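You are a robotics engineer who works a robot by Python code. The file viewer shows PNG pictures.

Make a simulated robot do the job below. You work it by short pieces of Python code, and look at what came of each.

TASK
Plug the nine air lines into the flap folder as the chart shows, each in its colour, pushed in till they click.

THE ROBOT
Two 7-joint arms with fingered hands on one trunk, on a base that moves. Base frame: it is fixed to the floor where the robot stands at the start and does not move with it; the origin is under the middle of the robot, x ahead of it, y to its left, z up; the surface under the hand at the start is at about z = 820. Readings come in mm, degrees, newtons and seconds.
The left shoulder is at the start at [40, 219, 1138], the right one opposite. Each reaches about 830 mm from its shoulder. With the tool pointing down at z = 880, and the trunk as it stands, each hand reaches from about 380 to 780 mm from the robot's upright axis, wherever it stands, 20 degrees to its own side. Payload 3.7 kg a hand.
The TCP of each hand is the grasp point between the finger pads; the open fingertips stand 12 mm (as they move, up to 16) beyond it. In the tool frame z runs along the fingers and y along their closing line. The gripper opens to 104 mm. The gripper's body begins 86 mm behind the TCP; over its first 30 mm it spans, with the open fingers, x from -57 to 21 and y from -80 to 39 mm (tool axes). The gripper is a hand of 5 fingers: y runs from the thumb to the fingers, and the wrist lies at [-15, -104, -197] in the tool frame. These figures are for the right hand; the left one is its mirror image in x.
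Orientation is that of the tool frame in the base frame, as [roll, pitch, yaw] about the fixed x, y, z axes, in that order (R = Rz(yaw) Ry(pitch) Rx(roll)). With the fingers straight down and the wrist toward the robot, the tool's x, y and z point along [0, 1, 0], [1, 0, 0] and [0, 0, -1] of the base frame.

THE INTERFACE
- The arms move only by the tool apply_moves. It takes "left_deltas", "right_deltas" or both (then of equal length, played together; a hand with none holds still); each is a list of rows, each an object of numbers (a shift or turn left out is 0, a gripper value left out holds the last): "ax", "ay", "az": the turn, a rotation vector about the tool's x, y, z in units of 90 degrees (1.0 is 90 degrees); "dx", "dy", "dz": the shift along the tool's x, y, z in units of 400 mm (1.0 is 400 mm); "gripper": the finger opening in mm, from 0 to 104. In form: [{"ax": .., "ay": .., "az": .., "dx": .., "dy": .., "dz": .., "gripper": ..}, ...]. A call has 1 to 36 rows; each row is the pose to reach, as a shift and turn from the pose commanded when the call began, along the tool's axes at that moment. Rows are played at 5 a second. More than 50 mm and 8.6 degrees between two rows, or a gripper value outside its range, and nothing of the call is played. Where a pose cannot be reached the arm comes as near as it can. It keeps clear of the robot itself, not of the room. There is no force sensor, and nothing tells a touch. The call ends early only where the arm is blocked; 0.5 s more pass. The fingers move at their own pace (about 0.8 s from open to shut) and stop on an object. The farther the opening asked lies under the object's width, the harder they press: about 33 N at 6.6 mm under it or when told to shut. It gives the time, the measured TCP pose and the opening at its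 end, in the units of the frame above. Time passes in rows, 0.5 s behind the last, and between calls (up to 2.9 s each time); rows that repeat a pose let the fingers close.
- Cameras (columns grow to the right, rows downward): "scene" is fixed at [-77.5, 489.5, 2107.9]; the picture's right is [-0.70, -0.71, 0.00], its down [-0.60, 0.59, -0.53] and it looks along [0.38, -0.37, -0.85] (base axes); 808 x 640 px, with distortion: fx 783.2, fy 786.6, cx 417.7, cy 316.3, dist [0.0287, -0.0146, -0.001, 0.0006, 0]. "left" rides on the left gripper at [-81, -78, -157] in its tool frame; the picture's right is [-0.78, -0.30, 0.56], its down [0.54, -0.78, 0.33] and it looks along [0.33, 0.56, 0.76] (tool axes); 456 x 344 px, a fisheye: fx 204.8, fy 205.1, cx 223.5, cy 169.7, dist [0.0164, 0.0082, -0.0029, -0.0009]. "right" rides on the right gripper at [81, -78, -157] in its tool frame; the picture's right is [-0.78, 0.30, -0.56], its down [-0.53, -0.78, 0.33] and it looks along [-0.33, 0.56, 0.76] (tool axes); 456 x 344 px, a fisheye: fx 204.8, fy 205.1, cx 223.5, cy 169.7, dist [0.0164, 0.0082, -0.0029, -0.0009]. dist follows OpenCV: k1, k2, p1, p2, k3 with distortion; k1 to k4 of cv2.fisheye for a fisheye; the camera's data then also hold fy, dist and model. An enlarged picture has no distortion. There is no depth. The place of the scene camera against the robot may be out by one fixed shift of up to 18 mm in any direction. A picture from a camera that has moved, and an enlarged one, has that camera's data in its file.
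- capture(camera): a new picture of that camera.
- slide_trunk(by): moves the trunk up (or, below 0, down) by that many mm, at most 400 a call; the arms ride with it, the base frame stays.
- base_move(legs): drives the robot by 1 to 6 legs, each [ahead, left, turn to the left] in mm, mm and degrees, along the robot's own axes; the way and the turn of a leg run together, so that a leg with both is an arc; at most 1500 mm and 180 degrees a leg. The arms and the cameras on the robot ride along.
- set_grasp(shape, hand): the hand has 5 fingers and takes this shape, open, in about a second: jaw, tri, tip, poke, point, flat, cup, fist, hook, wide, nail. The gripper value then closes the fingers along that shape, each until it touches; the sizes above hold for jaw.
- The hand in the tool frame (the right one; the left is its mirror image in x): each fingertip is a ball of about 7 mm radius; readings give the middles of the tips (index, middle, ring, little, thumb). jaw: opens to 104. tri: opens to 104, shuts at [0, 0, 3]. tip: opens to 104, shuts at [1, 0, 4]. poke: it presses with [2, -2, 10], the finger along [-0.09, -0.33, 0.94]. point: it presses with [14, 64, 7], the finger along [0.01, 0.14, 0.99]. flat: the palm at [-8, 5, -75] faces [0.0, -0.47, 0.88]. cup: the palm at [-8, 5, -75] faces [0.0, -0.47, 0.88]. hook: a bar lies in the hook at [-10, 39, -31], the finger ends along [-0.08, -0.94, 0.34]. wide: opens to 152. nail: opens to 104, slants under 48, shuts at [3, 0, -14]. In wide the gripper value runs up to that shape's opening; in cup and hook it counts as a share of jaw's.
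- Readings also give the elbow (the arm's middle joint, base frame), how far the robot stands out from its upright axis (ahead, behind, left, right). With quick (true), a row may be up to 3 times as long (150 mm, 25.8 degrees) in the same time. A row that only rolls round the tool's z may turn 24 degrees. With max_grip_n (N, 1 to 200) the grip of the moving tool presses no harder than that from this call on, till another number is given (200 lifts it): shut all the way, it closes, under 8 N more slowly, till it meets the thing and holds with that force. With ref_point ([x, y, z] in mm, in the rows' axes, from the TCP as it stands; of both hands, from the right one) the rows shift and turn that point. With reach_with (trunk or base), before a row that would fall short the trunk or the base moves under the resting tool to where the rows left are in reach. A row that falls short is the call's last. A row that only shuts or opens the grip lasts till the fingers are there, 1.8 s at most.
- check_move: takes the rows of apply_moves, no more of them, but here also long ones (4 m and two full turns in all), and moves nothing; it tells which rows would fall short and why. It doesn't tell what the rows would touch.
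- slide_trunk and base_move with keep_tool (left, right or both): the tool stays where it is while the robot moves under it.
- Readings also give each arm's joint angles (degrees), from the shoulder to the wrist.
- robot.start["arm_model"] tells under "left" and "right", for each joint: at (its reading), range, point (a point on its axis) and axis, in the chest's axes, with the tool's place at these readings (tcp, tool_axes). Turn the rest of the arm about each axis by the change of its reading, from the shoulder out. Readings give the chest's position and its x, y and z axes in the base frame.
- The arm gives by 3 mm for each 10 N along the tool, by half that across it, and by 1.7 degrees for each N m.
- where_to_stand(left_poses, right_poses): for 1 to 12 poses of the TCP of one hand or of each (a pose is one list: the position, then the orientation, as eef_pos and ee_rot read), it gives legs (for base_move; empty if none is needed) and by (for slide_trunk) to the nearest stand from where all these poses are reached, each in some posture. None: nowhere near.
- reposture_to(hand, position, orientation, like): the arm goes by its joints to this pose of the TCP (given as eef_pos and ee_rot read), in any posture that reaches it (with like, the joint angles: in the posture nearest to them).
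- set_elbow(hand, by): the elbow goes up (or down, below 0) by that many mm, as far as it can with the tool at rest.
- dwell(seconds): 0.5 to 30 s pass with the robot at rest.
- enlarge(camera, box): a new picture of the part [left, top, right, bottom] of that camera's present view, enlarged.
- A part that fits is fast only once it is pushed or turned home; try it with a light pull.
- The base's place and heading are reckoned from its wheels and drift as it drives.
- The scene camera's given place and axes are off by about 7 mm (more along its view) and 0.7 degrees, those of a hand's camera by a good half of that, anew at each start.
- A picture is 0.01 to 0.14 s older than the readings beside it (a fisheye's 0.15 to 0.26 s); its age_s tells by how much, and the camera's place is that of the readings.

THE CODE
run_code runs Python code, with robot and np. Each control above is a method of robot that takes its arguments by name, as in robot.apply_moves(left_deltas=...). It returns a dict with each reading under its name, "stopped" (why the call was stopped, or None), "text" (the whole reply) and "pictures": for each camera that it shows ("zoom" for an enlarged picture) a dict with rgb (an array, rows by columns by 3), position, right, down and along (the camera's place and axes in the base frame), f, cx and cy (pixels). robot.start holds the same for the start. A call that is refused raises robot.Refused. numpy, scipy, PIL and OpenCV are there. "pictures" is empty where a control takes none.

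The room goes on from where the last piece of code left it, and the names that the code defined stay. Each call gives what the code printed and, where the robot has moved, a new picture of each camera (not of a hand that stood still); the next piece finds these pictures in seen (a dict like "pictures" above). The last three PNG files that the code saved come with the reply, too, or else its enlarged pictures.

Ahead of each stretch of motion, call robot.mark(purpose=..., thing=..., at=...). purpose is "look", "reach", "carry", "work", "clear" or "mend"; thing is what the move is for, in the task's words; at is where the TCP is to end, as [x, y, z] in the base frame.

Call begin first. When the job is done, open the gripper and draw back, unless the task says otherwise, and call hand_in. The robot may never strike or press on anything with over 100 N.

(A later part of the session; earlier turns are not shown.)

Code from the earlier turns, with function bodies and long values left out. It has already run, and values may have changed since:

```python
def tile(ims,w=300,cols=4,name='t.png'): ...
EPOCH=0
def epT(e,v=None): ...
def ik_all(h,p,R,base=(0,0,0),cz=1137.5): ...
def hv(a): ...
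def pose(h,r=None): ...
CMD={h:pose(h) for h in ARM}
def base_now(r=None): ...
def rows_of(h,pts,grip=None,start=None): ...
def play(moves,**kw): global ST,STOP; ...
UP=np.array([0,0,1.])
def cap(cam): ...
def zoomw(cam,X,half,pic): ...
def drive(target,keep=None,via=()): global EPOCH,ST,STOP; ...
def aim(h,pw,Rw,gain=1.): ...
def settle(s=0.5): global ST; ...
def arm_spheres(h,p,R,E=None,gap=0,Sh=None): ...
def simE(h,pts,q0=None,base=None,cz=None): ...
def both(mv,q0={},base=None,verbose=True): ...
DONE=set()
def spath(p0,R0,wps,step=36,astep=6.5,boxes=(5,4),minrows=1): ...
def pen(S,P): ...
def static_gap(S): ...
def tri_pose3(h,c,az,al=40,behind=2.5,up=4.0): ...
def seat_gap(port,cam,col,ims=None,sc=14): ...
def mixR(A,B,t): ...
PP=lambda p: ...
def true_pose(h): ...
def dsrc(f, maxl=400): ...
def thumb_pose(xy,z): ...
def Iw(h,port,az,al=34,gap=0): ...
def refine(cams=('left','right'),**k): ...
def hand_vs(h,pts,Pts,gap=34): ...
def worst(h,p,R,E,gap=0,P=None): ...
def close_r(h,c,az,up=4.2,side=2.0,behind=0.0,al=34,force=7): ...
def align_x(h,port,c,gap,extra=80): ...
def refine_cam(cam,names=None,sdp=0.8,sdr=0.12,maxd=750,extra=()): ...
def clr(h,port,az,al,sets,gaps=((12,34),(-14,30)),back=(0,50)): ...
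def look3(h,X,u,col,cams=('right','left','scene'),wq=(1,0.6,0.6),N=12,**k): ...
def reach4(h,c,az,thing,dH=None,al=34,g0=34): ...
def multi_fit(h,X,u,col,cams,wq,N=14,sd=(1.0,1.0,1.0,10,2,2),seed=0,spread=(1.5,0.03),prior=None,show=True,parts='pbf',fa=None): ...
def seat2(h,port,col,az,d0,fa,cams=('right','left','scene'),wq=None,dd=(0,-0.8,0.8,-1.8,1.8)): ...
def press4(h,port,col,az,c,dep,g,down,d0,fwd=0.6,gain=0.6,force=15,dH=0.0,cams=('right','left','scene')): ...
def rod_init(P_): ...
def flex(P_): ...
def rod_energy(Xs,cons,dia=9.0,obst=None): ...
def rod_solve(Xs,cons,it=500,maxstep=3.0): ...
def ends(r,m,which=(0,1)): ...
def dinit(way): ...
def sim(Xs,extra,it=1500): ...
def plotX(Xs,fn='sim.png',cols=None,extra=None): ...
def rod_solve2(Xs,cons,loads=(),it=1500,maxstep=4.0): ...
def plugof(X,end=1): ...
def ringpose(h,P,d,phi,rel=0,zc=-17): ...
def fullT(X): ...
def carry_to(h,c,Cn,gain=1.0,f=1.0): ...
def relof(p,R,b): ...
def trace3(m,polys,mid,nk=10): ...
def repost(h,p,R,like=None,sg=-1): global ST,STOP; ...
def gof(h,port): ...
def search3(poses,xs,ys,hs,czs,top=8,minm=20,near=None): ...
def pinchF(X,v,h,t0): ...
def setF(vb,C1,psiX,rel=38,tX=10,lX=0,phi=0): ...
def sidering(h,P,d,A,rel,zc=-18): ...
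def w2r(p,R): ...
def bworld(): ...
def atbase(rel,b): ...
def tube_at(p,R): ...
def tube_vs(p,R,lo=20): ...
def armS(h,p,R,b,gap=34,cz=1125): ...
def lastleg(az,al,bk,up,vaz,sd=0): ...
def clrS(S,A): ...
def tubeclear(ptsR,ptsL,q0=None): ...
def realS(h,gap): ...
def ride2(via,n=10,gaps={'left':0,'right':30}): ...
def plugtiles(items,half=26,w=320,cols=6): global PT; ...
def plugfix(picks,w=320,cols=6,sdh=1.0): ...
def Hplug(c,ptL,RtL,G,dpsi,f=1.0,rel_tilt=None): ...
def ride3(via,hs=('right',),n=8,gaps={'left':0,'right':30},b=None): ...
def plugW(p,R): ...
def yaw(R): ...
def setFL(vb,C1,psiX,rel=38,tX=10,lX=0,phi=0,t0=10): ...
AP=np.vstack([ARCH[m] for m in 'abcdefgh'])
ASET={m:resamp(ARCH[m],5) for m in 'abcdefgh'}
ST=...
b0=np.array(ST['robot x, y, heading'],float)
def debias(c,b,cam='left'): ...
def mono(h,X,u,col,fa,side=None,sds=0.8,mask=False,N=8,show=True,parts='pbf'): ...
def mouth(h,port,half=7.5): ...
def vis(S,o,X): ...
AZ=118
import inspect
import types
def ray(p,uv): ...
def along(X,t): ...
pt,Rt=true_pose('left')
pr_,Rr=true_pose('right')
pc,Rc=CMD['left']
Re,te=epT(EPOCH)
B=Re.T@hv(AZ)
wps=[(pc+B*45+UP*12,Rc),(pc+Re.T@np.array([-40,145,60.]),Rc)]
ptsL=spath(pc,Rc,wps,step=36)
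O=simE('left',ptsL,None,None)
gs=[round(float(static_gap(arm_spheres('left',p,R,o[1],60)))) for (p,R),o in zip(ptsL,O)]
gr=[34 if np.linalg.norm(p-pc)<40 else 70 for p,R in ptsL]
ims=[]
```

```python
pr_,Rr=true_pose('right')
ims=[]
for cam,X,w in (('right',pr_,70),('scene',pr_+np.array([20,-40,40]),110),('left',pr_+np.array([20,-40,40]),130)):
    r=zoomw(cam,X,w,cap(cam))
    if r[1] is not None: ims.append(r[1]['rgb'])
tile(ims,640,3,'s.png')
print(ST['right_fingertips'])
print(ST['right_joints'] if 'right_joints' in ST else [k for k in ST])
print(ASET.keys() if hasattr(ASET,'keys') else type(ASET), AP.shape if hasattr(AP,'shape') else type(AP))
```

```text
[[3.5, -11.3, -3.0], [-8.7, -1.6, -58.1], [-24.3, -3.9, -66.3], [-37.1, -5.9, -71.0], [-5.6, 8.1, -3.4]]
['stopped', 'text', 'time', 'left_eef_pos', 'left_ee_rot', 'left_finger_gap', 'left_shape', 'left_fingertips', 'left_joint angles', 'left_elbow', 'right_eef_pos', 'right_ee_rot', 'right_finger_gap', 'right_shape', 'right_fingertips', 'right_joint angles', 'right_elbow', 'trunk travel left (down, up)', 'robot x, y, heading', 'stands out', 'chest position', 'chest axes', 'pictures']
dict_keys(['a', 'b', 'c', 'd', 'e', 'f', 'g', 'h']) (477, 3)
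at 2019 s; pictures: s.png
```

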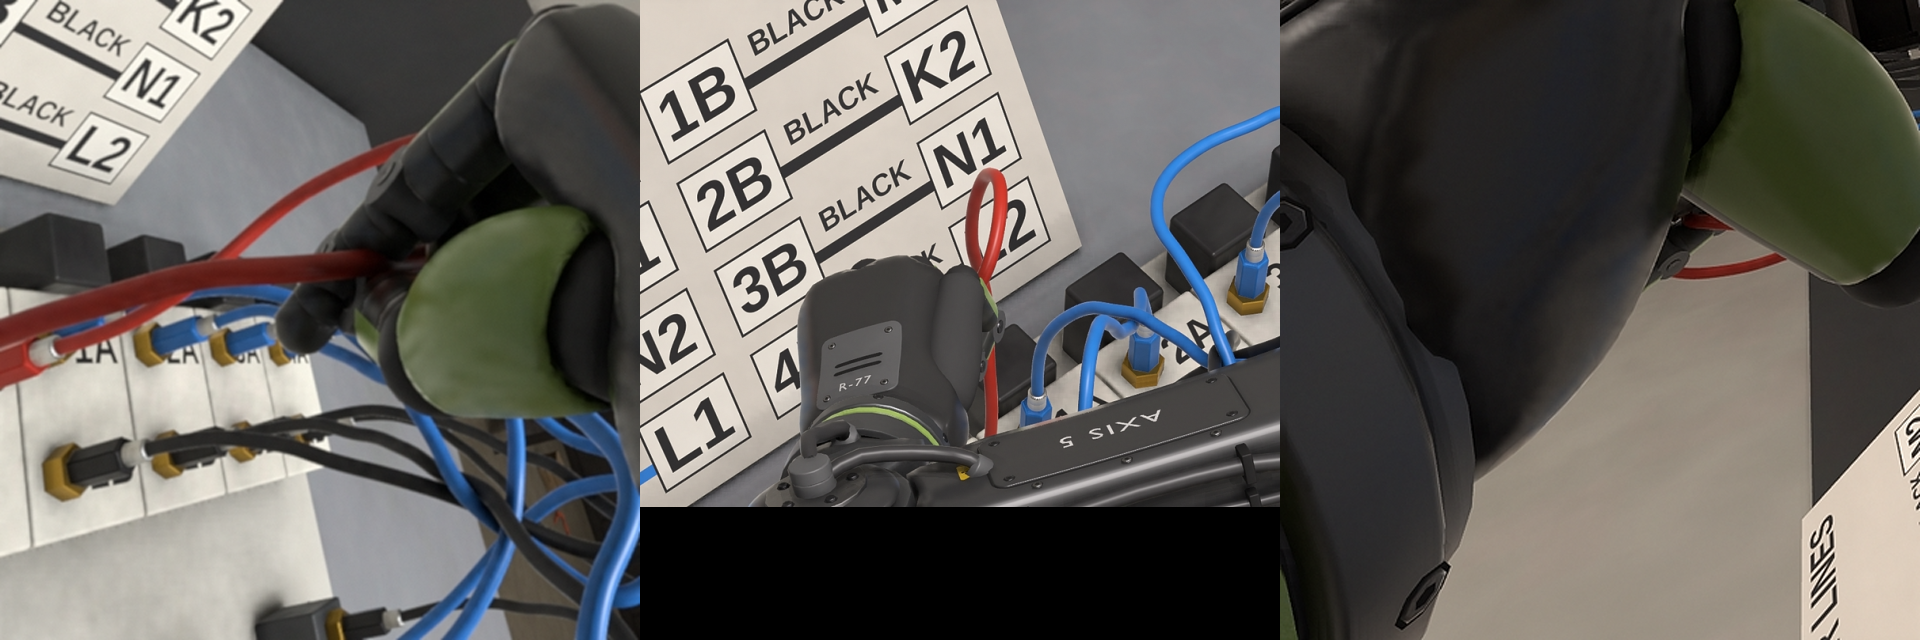

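```python
COL={p:('red' if p in('AIR','P') else 'blue' if p in ('1A','2A','3A','4A','K1','M1','N2','L1') else 'black') for p in DONE}
import io,contextlib
def insp(ports,cam,fn,w=200,n=9):
    ims=[]
    for p_ in ports:
        try:
            with contextlib.redirect_stdout(io.StringIO()): seat_gap(p_,cam,COL[p_],ims)
        except Exception as e: print(p_,cam,'-',e)
    tile(ims,w,n,fn)
insp(['AIR','P','1A','2A','3A','4A','1B','2B','3B','4B','K1','K2','L1','L2','M1','M2','N1','N2'],'right','a.png',210)
insp(['AIR','P','1A','2A','3A','4A','1B','2B','3B','4B','K1','K2','L1','L2','M1','M2','N1','N2'],'left','b.png',210)
pc,Rc=CMD['right']; Re,te=epT(EPOCH)
for d1,d2 in (((-3,32,50),(-20,95,140)),((-3,32,50),(-60,95,140)),((-3,32,50),(-40,60,160))):
    pts=spath(pc,Rc,[(pc+Re.T@np.array(d1,float),Rc),(pc+Re.T@np.array(d2,float),Rc)],step=30)
    both({'right':pts})
```

```text
right 13 rows; min margin 7 end 7 jump 7 q [131, -16, -93, 71, 71, -108, 75] elbow [ 157.  -38. 1315.]
  arms gap 59 at row 0 spheres [19, 25] end 117
right 14 rows; min margin 8 end 10 jump 4 q [140, -13, -98, 81, 83, -105, 82] elbow [ 122.  -40. 1353.]
  arms gap 59 at row 0 spheres [19, 25] end 127
right 14 rows; min margin 8 end 12 jump 5 q [139, -9, -100, 78, 80, -103, 76] elbow [ 120.  -60. 1353.]
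  arms gap 59 at row 0 spheres [19, 25] end 155
at 2019 s; pictures: a.png, b.png
```

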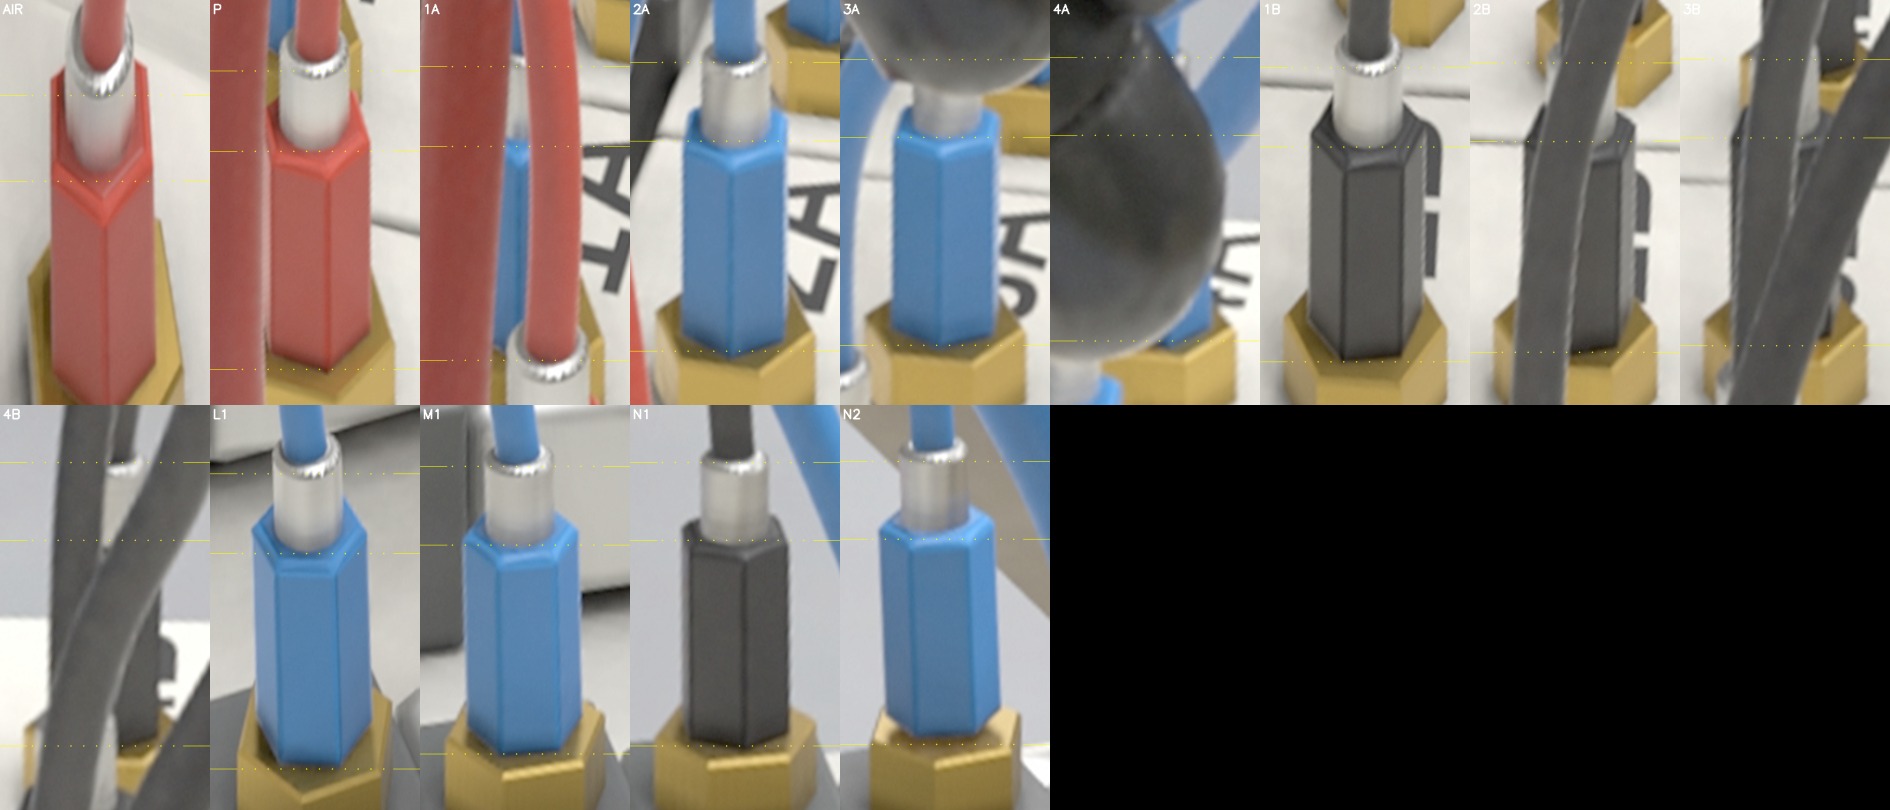

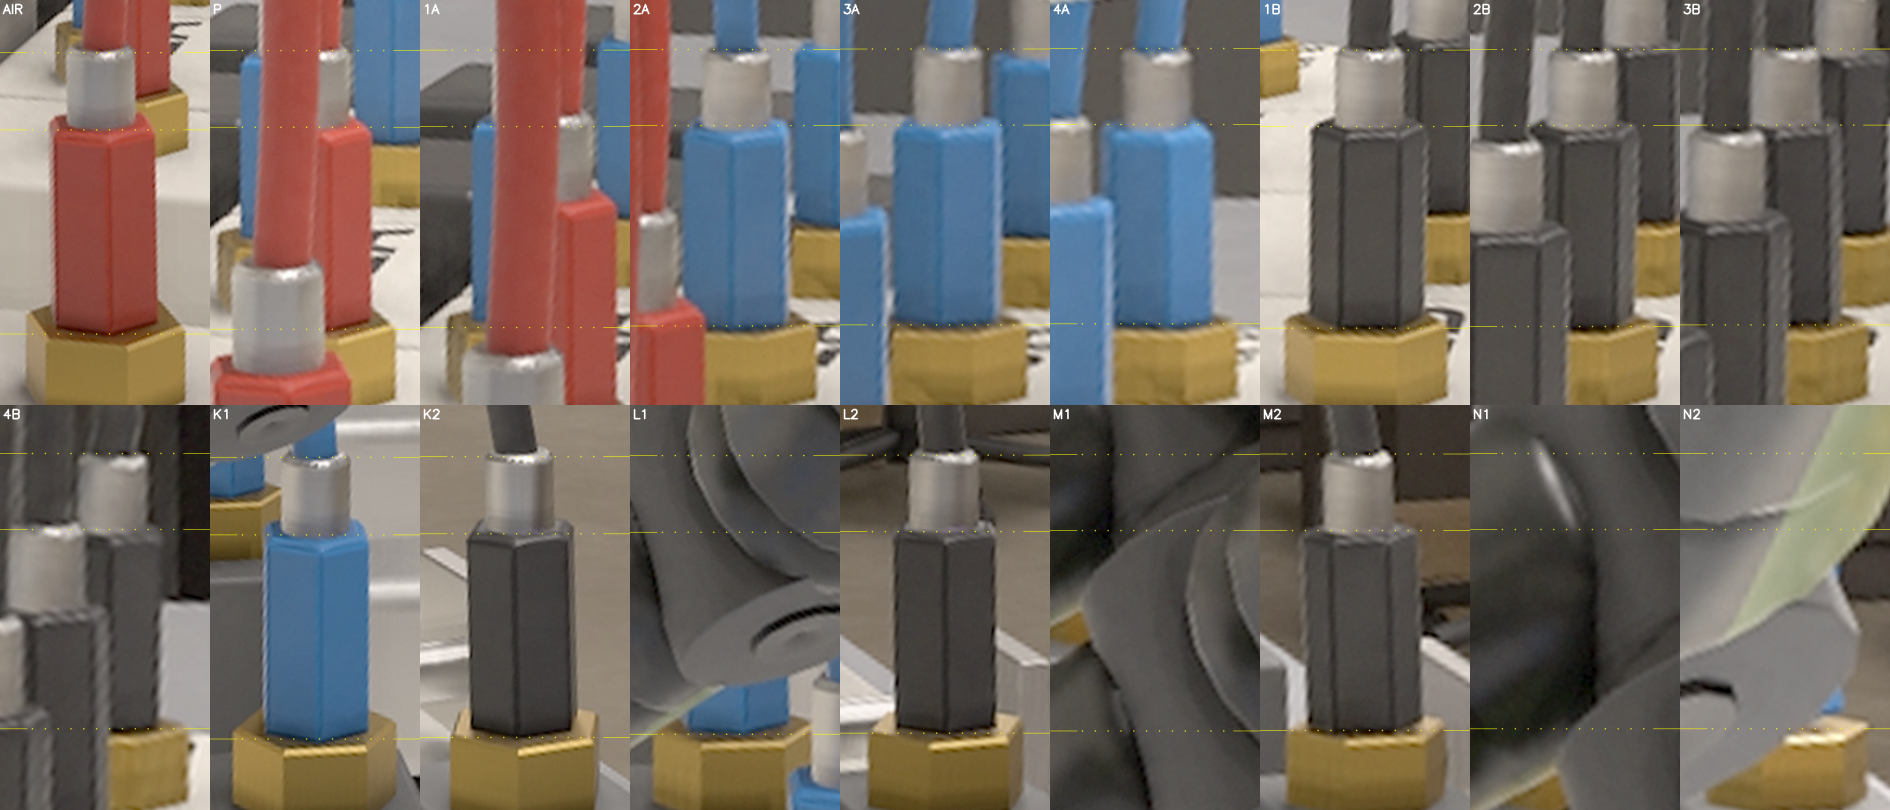

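```python
ims=[]
for p_,cam in (('N2','right'),('N1','right'),('N2','left'),('M2','left')):
    seat_gap(p_,cam,COL[p_],ims)
tile(ims,450,4,'a.png')
ims=[]
for p_,cam in (('N2','right'),('N1','right'),('N2','left'),('N2','scene'),('M2','scene'),('N1','scene')):
    r=zoomw(cam,PP(p_)+UP*10,30,cap(cam))
    if r[1] is not None: ims.append(r[1]['rgb'])
tile(ims,600,3,'b.png')
```

```text
N2 right gap -1.99 edge 4.0
N1 right gap 7.70 edge 6.4
N2 left gap 1.15 edge 4.0
M2 left gap 7.20 edge 8.9
at 2019 s; pictures: a.png, b.png
```

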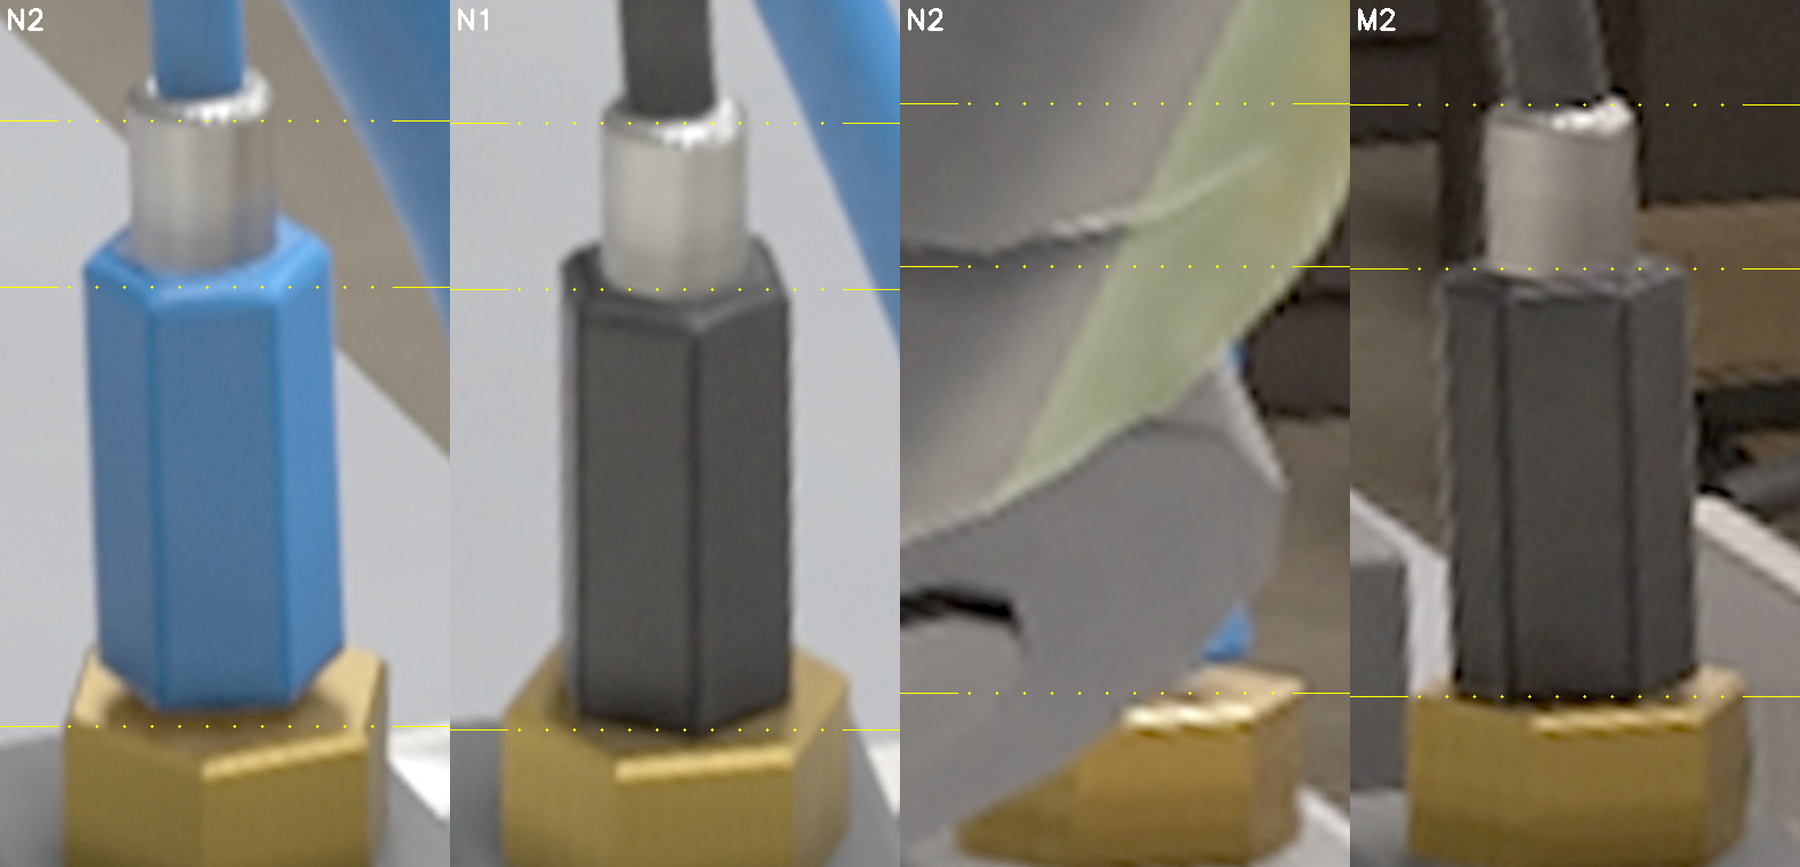

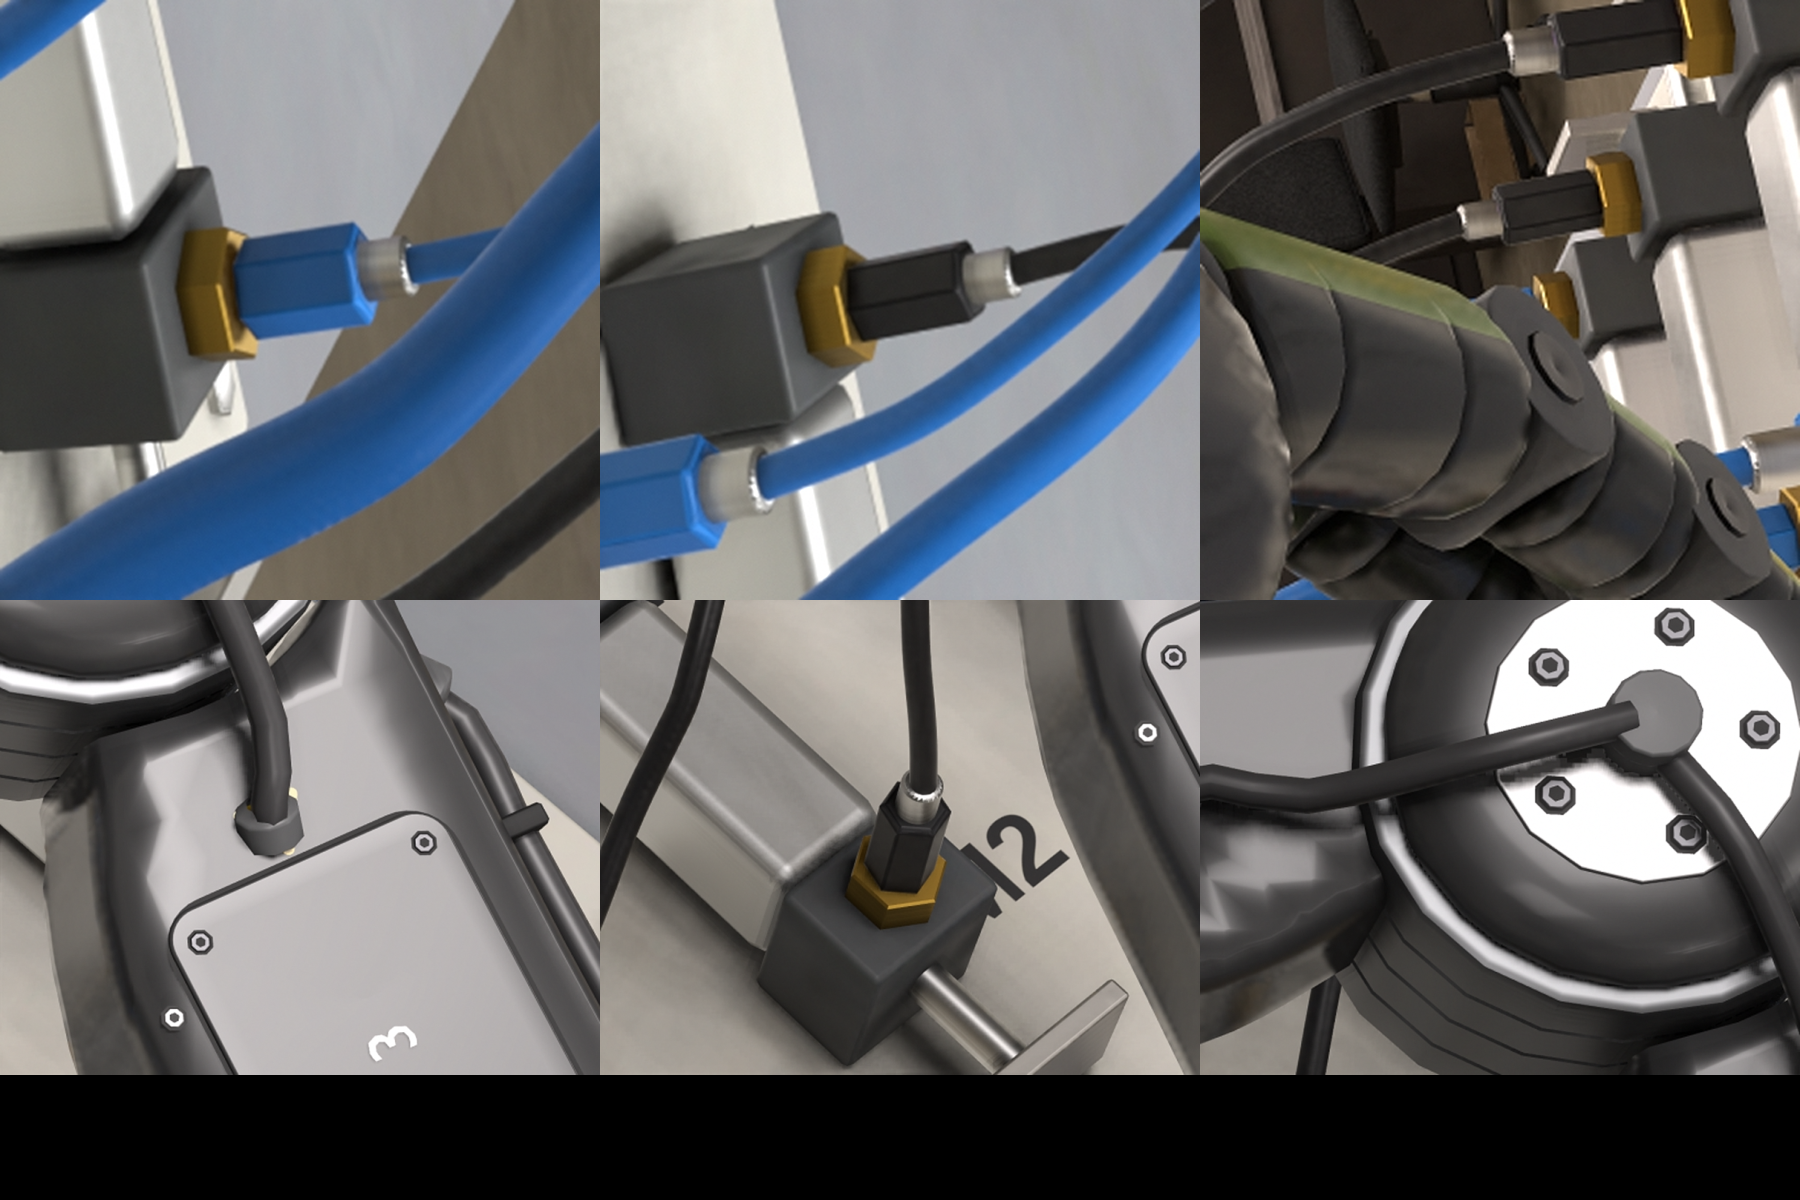

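```python
L=[(v.__code__.co_filename,k,str(inspect.signature(v))) for k,v in list(globals().items()) if isinstance(v,types.FunctionType) and v.__code__.co_filename.startswith('code')]
L.sort(key=lambda t:int(''.join(ch for ch in t[0] if ch.isdigit()) or 0))
print('; '.join(f'{k}{s}' for _,k,s in L[-130:]))
for f in (tri_pose3,simE,pen,arm_spheres,Iw): dsrc(f)
```

```text
handover_set(X, v, lift=185, toward=55, tX=30, near=0, lX=0, lH=0, l0=0); lean(R, deg, az); relb(p, R); fit_arch(n, cams=('left', 'right', 'scene'), P0=None, half=230); plane_of(q, pts); tube_mask(q, col); cage_pose(H, T, s=195, step=10, rel=34, inside=22, lH=0, az=None, sl=None); by_eye(qs, polys, w=520, ref=0, rng=(60, 1500)); lift_line(H, psi, pH, lH=10); show_fit(qs, c, h=None, half=34, w=520); colmap(q, col, sig); cmask(q, col); on_ray(q, uv, X); still_fit(X, col, h, cams=('left', 'right'), u0=array([ 0.,  0., -1.]), rng=10, n=4, gain=1.0, tol=0.5, prior=None); close3(h, c, az, al=38, behind=0.3, up=3.2, force=7); rim_view(h, port, half=13, c=None); pri(Cc, Rr); upright(port, cam, sc=14); seat_gap(port, cam, col, ims=None, sc=14); tilt_pose3(h, c, az, al, behind=0.3, up=3.0); press_home(h, port, col, az, c, dep, g); resamp(P, st=10); pick(qs, uvs, w=500); hex_edges(K, cam, R, a0, hh, n=6); brass(q); hex_score(q, K, par, offs, sg); obs_ports(cam, names=None, pic=None, maxd=700, ims=None, rng=5.0); fit_held(h, X, u0, col, cams=None, wq=None, show='t.png', prior=None, rolls=(0, 20, 40)); best(n, h, done); stand_search2(poses, xs=range(-180, 81, 40), ys=range(-100, 501, 50), hs=range(-60, 46, 15), top=6, near=None); pinchL(X, v, h=0.0, tilt=0, l0=0, flip=False); best2(n, h, done); ss(poses, top=3, near=None, xs=range(-420, 61, 40), ys=range(-700, 401, 50), hs=range(-45, 46, 15)); mixR(A, B, t); PP(p);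 rotab(R, d, deg); hset2(X, v, drag=0, side=0, yaw=0, phi=0, tX=30, lX=0, t0=0, lift=185, tA=None); cageR(H, d, phi, rel=34); hset3(X, v, C1, psiX, tX=20, t0=0, azT=None, sl=65, phi=0, lX=0); curve_fit3(qs, polys, P0, w=640, nk=14, wsm=0.05); cage2(H, T, s=200, phi=0, inside=22, rel=34); HL(port, psi, dz=310, lH=10, off=(0, 0, 0), H='left'); e_(R); ride_check(via, rel, n=8); Hfor(H, C, leg, psi, tilt=0, taz=0); draw_tips(h, cams, poses, half=34, w=750, gain=1.6, r=6.8, cen=(0, 0, 3)); true_pose(h); ferrule_view(c, cam, half=16, w=640, extra=()); upr(c, fw=0.0, sd=0.0, az=None); stand_clear(poses, xs, ys, hs, AP, top=5, near=None, minm=15); inhand(h, c); outhand(h, ih, pr=None); hand_for(h, ih, C, az, u=array([ 0.,  0., -1.])); cageA(h, P, u, az, al=26, zc=-17); tiltu(deg, az); RA(h, az, al); turn_to(a, b, gain=1.0); place_by_H(H, c, G, u=array([ 0.,  0., -1.]), gain=1.15); last_fix(cam); bore_px(q, port, r=4.35); anchor(cam, port); press2(h, port, col, az, c, dep, g, down, fwd=0.6, gain=0.6, force=15, dH=0.0); hset4(X, v, C1, psiX, tX=20, t0=0, dA=0, phi=20, lX=10, flip=False, s=195); dsrc(f, maxl=400); prof(h, pts, q0=None, base=None); grid_ims(qs, w=640, Ps=None, step=80); relpose(h); topgrid(cam, C, half, sc, grid=20, z=825.8, marks=()); thumb_pose(xy, z); sols(h, p, R, base, gap=27, n=10, cz=1125); Iw(h, port, az, al=34, gap=0); press3(h, port, col, az, c, dep, g, down, fwd=0.6, gain=0.6, force=15, dH=0.0, cams=None, d0=None); refine(cams=('left', 'right'), **k); hand_vs(h, pts, Pts, gap=34); worst(h, p, R, E, gap=0, P=None); close_r(h, c, az, up=4.2, side=2.0, behind=0.0, al=34, force=7); align_x(h, port, c, gap, extra=80); refine_cam(cam, names=None, sdp=0.8, sdr=0.12, maxd=750, extra=()); clr(h, port, az, al, sets, gaps=((12, 34), (-14, 30)), back=(0, 50)); look3(h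, X, u, col, cams=('right', 'left', 'scene'), wq=(1, 0.6, 0.6), N=12, **k); reach4(h, c, az, thing, dH=None, al=34, g0=34); multi_fit(h, X, u, col, cams, wq, N=14, sd=(1.0, 1.0, 1.0, 10, 2, 2), seed=0, spread=(1.5, 0.03), prior=None, show=True, parts='pbf', fa=None); seat2(h, port, col, az, d0, fa, cams=('right', 'left', 'scene'), wq=None, dd=(0, -0.8, 0.8, -1.8, 1.8)); press4(h, port, col, az, c, dep, g, down, d0, fwd=0.6, gain=0.6, force=15, dH=0.0, cams=('right', 'left', 'scene')); rod_init(P_); flex(P_); rod_energy(Xs, cons, dia=9.0, obst=None); rod_solve(Xs, cons, it=500, maxstep=3.0); ends(r, m, which=(0, 1)); dinit(way); sim(Xs, extra, it=1500); plotX(Xs, fn='sim.png', cols=None, extra=None); rod_solve2(Xs, cons, loads=(), it=1500, maxstep=4.0); plugof(X, end=1); ringpose(h, P, d, phi, rel=0, zc=-17); fullT(X); carry_to(h, c, Cn, gain=1.0, f=1.0); relof(p, R, b); trace3(m, polys, mid, nk=10); repost(h, p, R, like=None, sg=-1); gof(h, port); search3(poses, xs, ys, hs, czs, top=8, minm=20, near=None); pinchF(X, v, h, t0); setF(vb, C1, psiX, rel=38, tX=10, lX=0, phi=0); sidering(h, P, d, A, rel, zc=-18); w2r(p, R); bworld(); atbase(rel, b); tube_at(p, R); tube_vs(p, R, lo=20); armS(h, p, R, b, gap=34, cz=1125); lastleg(az, al, bk, up, vaz, sd=0); clrS(S, A); tubeclear(ptsR, ptsL, q0=None); realS(h, gap); ride2(via, n=10, gaps={'left': 0, 'right': 30}); plugtiles(items, half=26, w=320, cols=6); plugfix(picks, w=320, cols=6, sdh=1.0); Hplug(c, ptL, RtL, G, dpsi, f=1.0, rel_tilt=None); ride3(via, hs=('right',), n=8, gaps={'left': 0, 'right': 30}, b=None); yaw(R); plugW(p, R); setFL(vb, C1, psiX, rel=38, tX=10, lX=0, phi=0, t0=10); debias(c, b, cam='left'); mono(h, X, u, col, fa, side=None, sds=0.8, mask=False, N=8, show=True, parts='pbf'); mouth(h, port, half=7.5); vis(S,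 o, X); ray(p, uv); along(X, t); insp(ports, cam, fn, w=200, n=9)
tri_pose3 (h, c, az, al=40, behind=2.5, up=4.0)
  c 1 [] ->u; hv az ()/1 neg ->('D', 'D'); ('D', 'u') @ u * - ->('D', 'D'); np .linalg .norm D ()/1 /= ->D; ori h 'A' ('u', 'D') al ()/5 ->R;
  c 0 [] ('up', 'u') * - ('behind', 'D') * - R TRIM h [] @ - R t2 RET
simE (h, pts, q0=None, base=None, cz=None)
  base_now ()/0 unpack_sequenc ->('b', 'z'); base pop_jump_if_no b jump_forward base ->('base', 'cz'); copy to_bool pop_jump_if_tr z ->cz;
  np .array q0 pop_jump_if_no ST h '_joint angles' + [] jump_forward q0 ()/1 ->q; l0 ->out; np .array ST h '_elbow' + [] ()/1 ->E0;
  pts get_iter for_iter unpack_sequenc ->('p', 'R');
  ik_all ('h', 'p') ('R', 'base') cz ()/5 ->r;
  r pop_jump_if_no out .append ('q', 'E0') -99 0 t4 ()/1 jump_backward
  r unpack_sequenc ->('Q', 'E'); ->m; np .linalg .norm ('Q', 'q') - 1 ('axis',) ()/2 ->dq; dq 0.5 * np .maximum dq 30 - 0 ()/2 2 * + 1.0 np .maximum 25 m - 0 ()/2 * + 5 np .maximum 3 m - 0 ()/2 * + .argmin ()/0 ->i;
  np .abs Q i [] q - ()/1 .max ()/0 ->j; Q i [] ->('q', 'E'); i [] ->('E0', 'out'); .append ('q', 'E0') m i [] j t4 ()/1 jump_backward
  end_for
  out RET
pen (S, P)
  S None None s2 None 3 t3 [] 3 + np .linalg .norm S None None s2 None None 3 s2 t3 [] P None [] - 2 ('axis',) ()/2 - ->('d', 'd'); .max 0 ()/1 RET
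arm_spheres (h, p, R, E=None, gap=0, Sh=None)
  hand_spheres ('h', 'gap') ()/2 ->S; np .c_ ('p', 'S') None None s2 None 3 s2 t2 [] R .T @ + S None None s2 3 t2 [] t2 [] ->X;
  E pop_jump_if_no
  X 23 None 3 s2 t2 [] ->W; np .vstack X l1 np .linspace 0.16666666666666666 1 6 ()/3 get_iter t swap l0 swap get_iter for_iter ->t; np .r_ ('W', 'E') W - t * + t 1 bool(<) pop_jump_if_fa 48 jump_forward 60 t2 [] list_append jump_backward end_for swap ->t; + ()/1 ->X;
  Sh pop_jump_if_no np .vstack X l1 (0.25, 0.5, 0.75) get_iter t swap l0 swap get_iter for_iter ->t; np .r_ ('E', 'Sh') E - t * + 55 t2 [] list_append jump_backward end_for swap ->t; + ()/1 ->X;
  X RET
  swap
  swap ->t; reraise
  swap
  swap ->t; reraise
Iw (h, port, az, al=34, gap=0)
  h t1 tri_pose3 h PP port ()/1 UP 27 gap + * + DOWN t2 ('az', 'al') 0 3.6 ()/6 + RET
at 2019 s; pictures: none, as the robot has not moved
```

```python
pc,Rc=CMD['right']; Re,te=epT(EPOCH)
prw,Rrw=true_pose('right')
def toR(pw,Rw): return aim('right',pw,Rw)
def toW(p,R): return prw+Re@(p-pc), Re@R@Rc.T@Re.T@Rrw
def planN2(az,al=36):
    _,pg,Rg=Iw('right','N2',az,al)
    pre=pg+hv(az)*45+UP*22
    hi=pg+hv(az)*85; hi[2]=1130
    mid=np.array([300,-130,1215.]); 
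    up1=prw+np.array([-3,32,50.]); up2=prw+np.array([-35,70,150.])
    W=[(up1,Rrw),(up2,Rrw),(mid,mixR(Rrw,Rg,0.5)),(hi,mixR(Rrw,Rg,0.9)),(pre,Rg)]
    return [toR(*w) for w in W],(pg,Rg)
for az in (150,170,190,210,230):
    W,(pg,Rg)=planN2(az)
    pts=spath(pc,Rc,W,step=40,astep=7)+[toR(pg,Rg),toR(pg-UP*14,Rg)]
    O=simE('right',pts)
    pn_=[]
    for (p,R),o in zip(pts,O):
        pw,Rw=toW(p,R); Ew=prw+Re@(o[1]-pc)
        pn_.append(round(float(pen(arm_spheres('right',pw,Rw,Ew,34),AP).max())))
    print(az,len(pts),'margins',[int(o[2]) for o in O][::3],int(O[-1][2]),'jump',int(max(o[3] for o in O)),'pen',pn_[::3],max(pn_[8:-2]),pn_[-2:],'q',O[-1][0].round().astype(int).tolist(),O[-1][1].round())
```

```text
150 32 margins [8, 13, 11, 21, 23, 10, 6, 12, 13, 14, 4] 11 jump 17 pen [-22, -44, -89, -105, -76, -95, -131, -129, -65, -49, -13] -46 [-13, -8] q [122, 103, -135, 119, 121, -28, -117] [-286. -268. 1078.]
170 34 margins [8, 12, 11, 21, 24, 13, 12, 23, 28, 22, 23, 8] 8 jump 18 pen [-22, -44, -90, -107, -85, -84, -119, -163, -109, -63, -48, -10] -46 [-13, -10] q [123, 95, -138, 104, 148, -49, -150] [-254. -293. 1103.]
190 36 margins [8, 12, 11, 21, 26, 14, 15, 20, 18, 18, 13, 10] 2 jump 27 pen [-22, -44, -90, -108, -94, -72, -102, -144, -158, -90, -59, -46] -46 [-13, -12] q [109, 82, -129, 88, 160, -70, -169] [-196. -320. 1130.]
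210 38 margins [8, 12, 11, 21, 26, 14, 16, 9, 20, 0, 4, 6, 8] 7 jump 82 pen [-22, -44, -91, -109, -103, -73, -88, -123, -162, -141, -75, -51, -13] -46 [-13, -14] q [49, 68, -49, 70, 137, -101, -165] [-142. -324. 1045.]
230 40 margins [8, 12, 11, 21, 26, 13, 15, 22, 3, -4, -16, -15, -17, -7] -7 jump 27 pen [-22, -44, -91, -110, -104, -78, -74, -106, -133, -162, -112, -62, -46, -12] -44 [-12, -12] q [63, 56, -58, 53, 128, -122, -178] [ -66. -326. 1044.]
at 2019 s; pictures: none, as the robot has not moved
```

```python
b0,cz0=base_now(); print(b0,cz0,bworld())
for az in (120,135,150,160,170,180):
    _,pg,Rg=Iw('right','N2',az,36); p,R=toR(pg,Rg)
    out=[]
    for db in ((0,0,0),(0,0,-15),(-60,-60,-10),(-100,-150,0),(-100,-150,-15),(-150,-250,0)):
        b=np.array(b0,float)+np.array(db)
        r=ik_all('right',p,R,b,cz0)
        if r is None: out.append(None); continue
        Q,E,m=r; ok=Q[:,2]<-20
        i=np.argmax(np.where(ok,m,-99)); out.append((int(m[i]),int(Q[i,0]),int(Q[i,1])))
    print(az,'pen %.0f'%pen(arm_spheres('right',pg,Rg,None,34),AP).max(),out)
dsrc(drive)
```

```text
Traceback (most recent call last):
  File "code790", line 1, in <module>
    b0,cz0=base_now(); print(b0,cz0,bworld())
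                                    ~~~~~~^^
  File "code650", line 4, in bworld
    b=np.array(ST['robot x, y, heading']); w=toW([b[0],b[1],0])[:2]; return np.array([w[0],w[1],b[2]+EP[EPOCH][2]])
                                             ~~~^^^^^^^^^^^^^^^
TypeError: toW() missing 1 required positional argument: 'R'
at 2019 s; pictures: none, as the robot has not moved
```

```python
rW,rR=toW,toR
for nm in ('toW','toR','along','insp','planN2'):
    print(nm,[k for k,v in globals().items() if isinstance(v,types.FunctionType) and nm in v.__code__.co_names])
def toW(p,ep=None):
    Re_,t_=epT(EPOCH if ep is None else ep); return np.array(p,float)@Re_.T+t_
print(toW(pose('right')[0]),prw)
def planN2(az,al=36):
    _,pg,Rg=Iw('right','N2',az,al)
    pre=pg+hv(az)*45+UP*22
    hi=pg+hv(az)*85; hi[2]=1130
    mid=np.array([300,-130,1215.]); 
    up1=prw+np.array([-3,32,50.]); up2=prw+np.array([-35,70,150.])
    W=[(up1,Rrw),(up2,Rrw),(mid,mixR(Rrw,Rg,0.5)),(hi,mixR(Rrw,Rg,0.9)),(pre,Rg)]
    return [rR(*w) for w in W],(pg,Rg)
b0,cz0=base_now(); print(b0,cz0,bworld())
for az in (120,135,150,160,170,180):
    _,pg,Rg=Iw('right','N2',az,36); p,R=rR(pg,Rg)
    out=[]
    for db in ((0,0,0),(0,0,-15),(-60,-60,-10),(-100,-150,0),(-100,-150,-15),(-150,-250,0)):
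        b=np.array(b0,float)+np.array(db)
        r=ik_all('right',p,R,b,cz0)
        if r is None: out.append(None); continue
        Q,E,m=r; ok=Q[:,2]<-20
        i=np.argmax(np.where(ok,m,-99)); out.append((int(m[i]),int(Q[i,0]),int(Q[i,1])))
    print(az,'pen %.0f'%pen(arm_spheres('right',pg,Rg,None,34),AP).max(),out)
```

```text
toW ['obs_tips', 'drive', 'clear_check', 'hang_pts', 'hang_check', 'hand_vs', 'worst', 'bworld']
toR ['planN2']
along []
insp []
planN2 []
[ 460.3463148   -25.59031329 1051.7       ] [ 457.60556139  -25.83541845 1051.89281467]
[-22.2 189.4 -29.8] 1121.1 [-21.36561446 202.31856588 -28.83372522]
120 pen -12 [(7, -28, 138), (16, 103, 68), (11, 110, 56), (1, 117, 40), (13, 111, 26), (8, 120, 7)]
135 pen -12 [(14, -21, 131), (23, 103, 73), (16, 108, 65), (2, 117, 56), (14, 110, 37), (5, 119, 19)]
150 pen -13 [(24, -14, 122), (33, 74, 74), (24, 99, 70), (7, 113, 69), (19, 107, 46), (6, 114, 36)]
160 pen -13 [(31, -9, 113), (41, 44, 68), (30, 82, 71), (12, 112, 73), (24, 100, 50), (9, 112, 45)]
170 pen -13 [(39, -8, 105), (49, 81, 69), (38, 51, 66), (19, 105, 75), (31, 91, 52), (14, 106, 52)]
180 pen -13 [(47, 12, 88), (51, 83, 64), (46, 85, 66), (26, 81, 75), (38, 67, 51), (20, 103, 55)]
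at 2019 s; pictures: none, as the robot has not moved
```

```python
pc,Rc=CMD['right']
W=[rR(prw+np.array([-3,32,50.]),Rrw),rR(prw+np.array([-35,72,150.]),Rrw)]
pts=spath(pc,Rc,W,step=26)
gr=[0 if np.linalg.norm(p-pc)<14 else 62 for p,R in pts]
print(len(pts),gr)
t_=robot.check_move(right_deltas=rows_of('right',pts,gr))['text']; print(t_[:300])
assert t_.startswith('every row')
robot.mark(purpose='clear',thing='red line',at=pts[-1][0].tolist())
play({'right':(pts,gr)},max_grip_n=200); settle(0.5)
ims=[]
for cam in ('left','right','scene'):
    r=zoomw(cam,np.array([470,-20,1050.]),190,cap(cam))
    if r[1] is not None: ims.append(r[1]['rgb'])
tile(ims,600,3,'s.png')
```

```text
14 [0, 0, 0, 62, 62, 62, 62, 62, 62, 62, 62, 62, 62, 62]
every row is in reach
right fingertips at the last pose, as now bent (base frame): [[412.0, 36.0, 1197.0], [409.0, 51.0, 1253.0], [397.0, 46.0, 1265.0], [387.0, 42.0, 1273.0], [421.0, 20.0, 1208.0]]
t 2023.2 stopped None
right [ 418.8   26.6 1200.5] err [-0.   1.2 -0.9] [-0.2 -0.2  0.1] gap 61.1 tips [0.2, 37.4, 4.1] [0.8, -38.8, 3.0] q [131, -11, -92, 77, 70, -110, 75] elbow [149.9, -67.4, 1321.8] cz 1121.8
at 2024 s; pictures: scene, right, s.png
```

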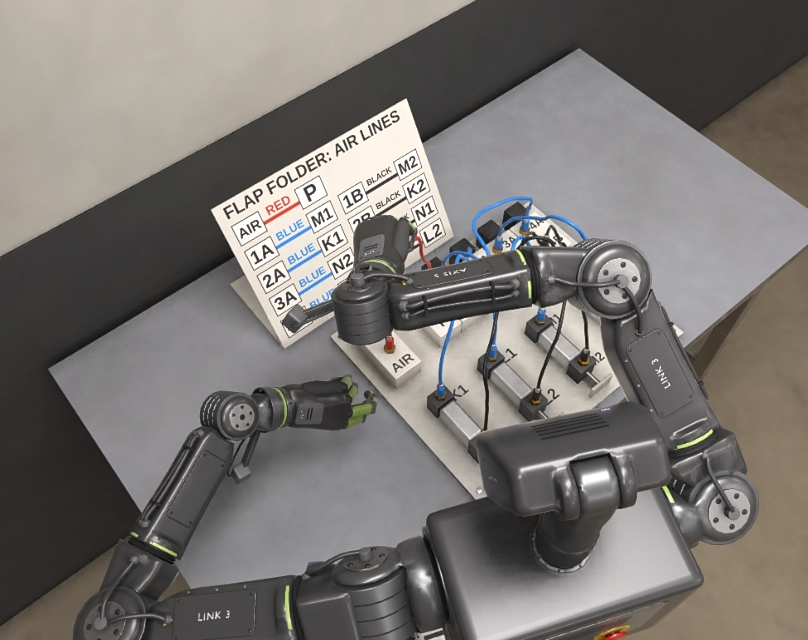

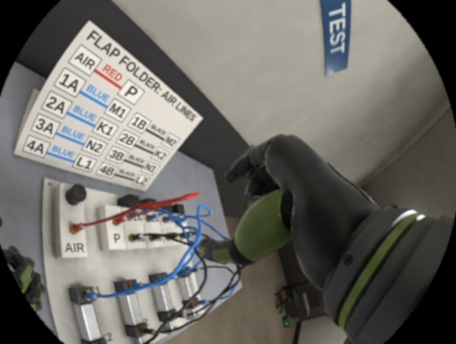

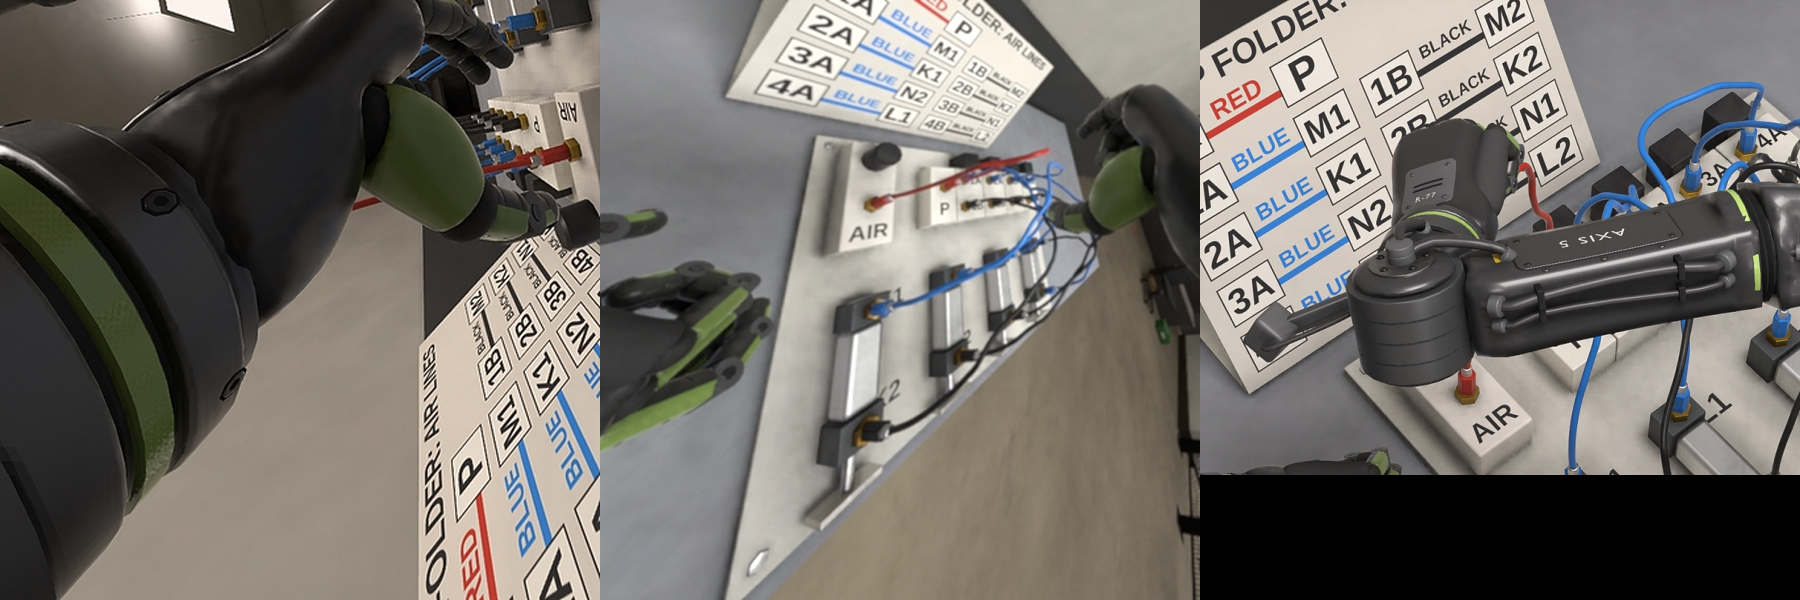

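```python
PORT='N2'; AZ=175; AL=36
pc,Rc=CMD['right']; Re,te=epT(EPOCH); prw,Rrw=true_pose('right')
_,pg,Rg=Iw('right','N2',AZ,AL)
pre=pg+hv(AZ)*38+UP*16
hi=pg+hv(AZ)*95; hi[2]=1130
W=[rR(np.array([285,-115,1215.]),mixR(Rrw,Rg,0.5)),rR(hi,mixR(Rrw,Rg,0.9)),rR(pre,Rg)]
pts=spath(pc,Rc,W,step=40,astep=7)
O=simE('right',pts); pn_=[]
for (p,R),o in zip(pts,O):
    pw,Rw=rW(p,R); pn_.append(round(float(pen(arm_spheres('right',pw,Rw,prw+Re@(o[1]-pc),34),AP).max())))
print(len(pts),pn_,[int(o[2]) for o in O])
t_=robot.check_move(right_deltas=rows_of('right',pts,[34]*len(pts)))['text']; print(t_[:400])
assert t_.startswith('every row') and max(pn_)<-25
robot.mark(purpose='mend',thing='blue line plug in N2',at=pts[-1][0].tolist())
ST=robot.set_grasp(shape='tri',hand='right')
play({'right':(pts,[34]*len(pts))}); settle(0.5)
refine(('right',))
ims=[]
for p_ in ('N2','N1','M2','M1'): 
    try: seat_gap(p_,'right',COL[p_],ims)
    except Exception as e: print(e)
tile(ims,350,4,'s.png')
```

```text
29 [-117, -116, -113, -109, -105, -103, -105, -95, -87, -79, -78, -86, -94, -105, -123, -134, -151, -168, -168, -159, -133, -107, -85, -70, -60, -51, -44, -40, -38] [6, 9, 14, 17, 20, 24, 25, 28, 22, 17, 13, 11, 9, 10, 11, 14, 19, 24, 30, 25, 27, 26, 26, 25, 24, 22, 19, 19, 19]
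every row is in reach
right fingertips at the last pose, as now bent (base frame): [[147.0, -293.0, 931.0], [107.0, -331.0, 968.0], [109.0, -334.0, 986.0], [110.0, -335.0, 1000.0], [138.0, -370.0, 932.0]]
t 2031.3 stopped None
right [ 139.  -329.   933.7] err [-0.8  2.3 -0.3] [ 0.3 -0.1 -0.2] gap 32.5 tips [8.2, 24.2, 3.9] [0.3, -25.0, 3.1] q [122, 102, -128, 105, 143, -62, -146] elbow [-280.2, -279.0, 1087.4] cz 1122.8
right fix [ 2.43  0.28  1.25 -0.11  0.01  0.37] ['N2', 'M2', 'N1', 'M1', 'L2', 'K2', '2B'] worst 0.14
N2 right gap -0.85 edge 6.6
N1 right gap -3.03 edge 2.6
M2 right gap 7.21 edge 8.4
M1 right gap 1.95 edge 5.7
at 2032 s; pictures: scene, right, s.png
```

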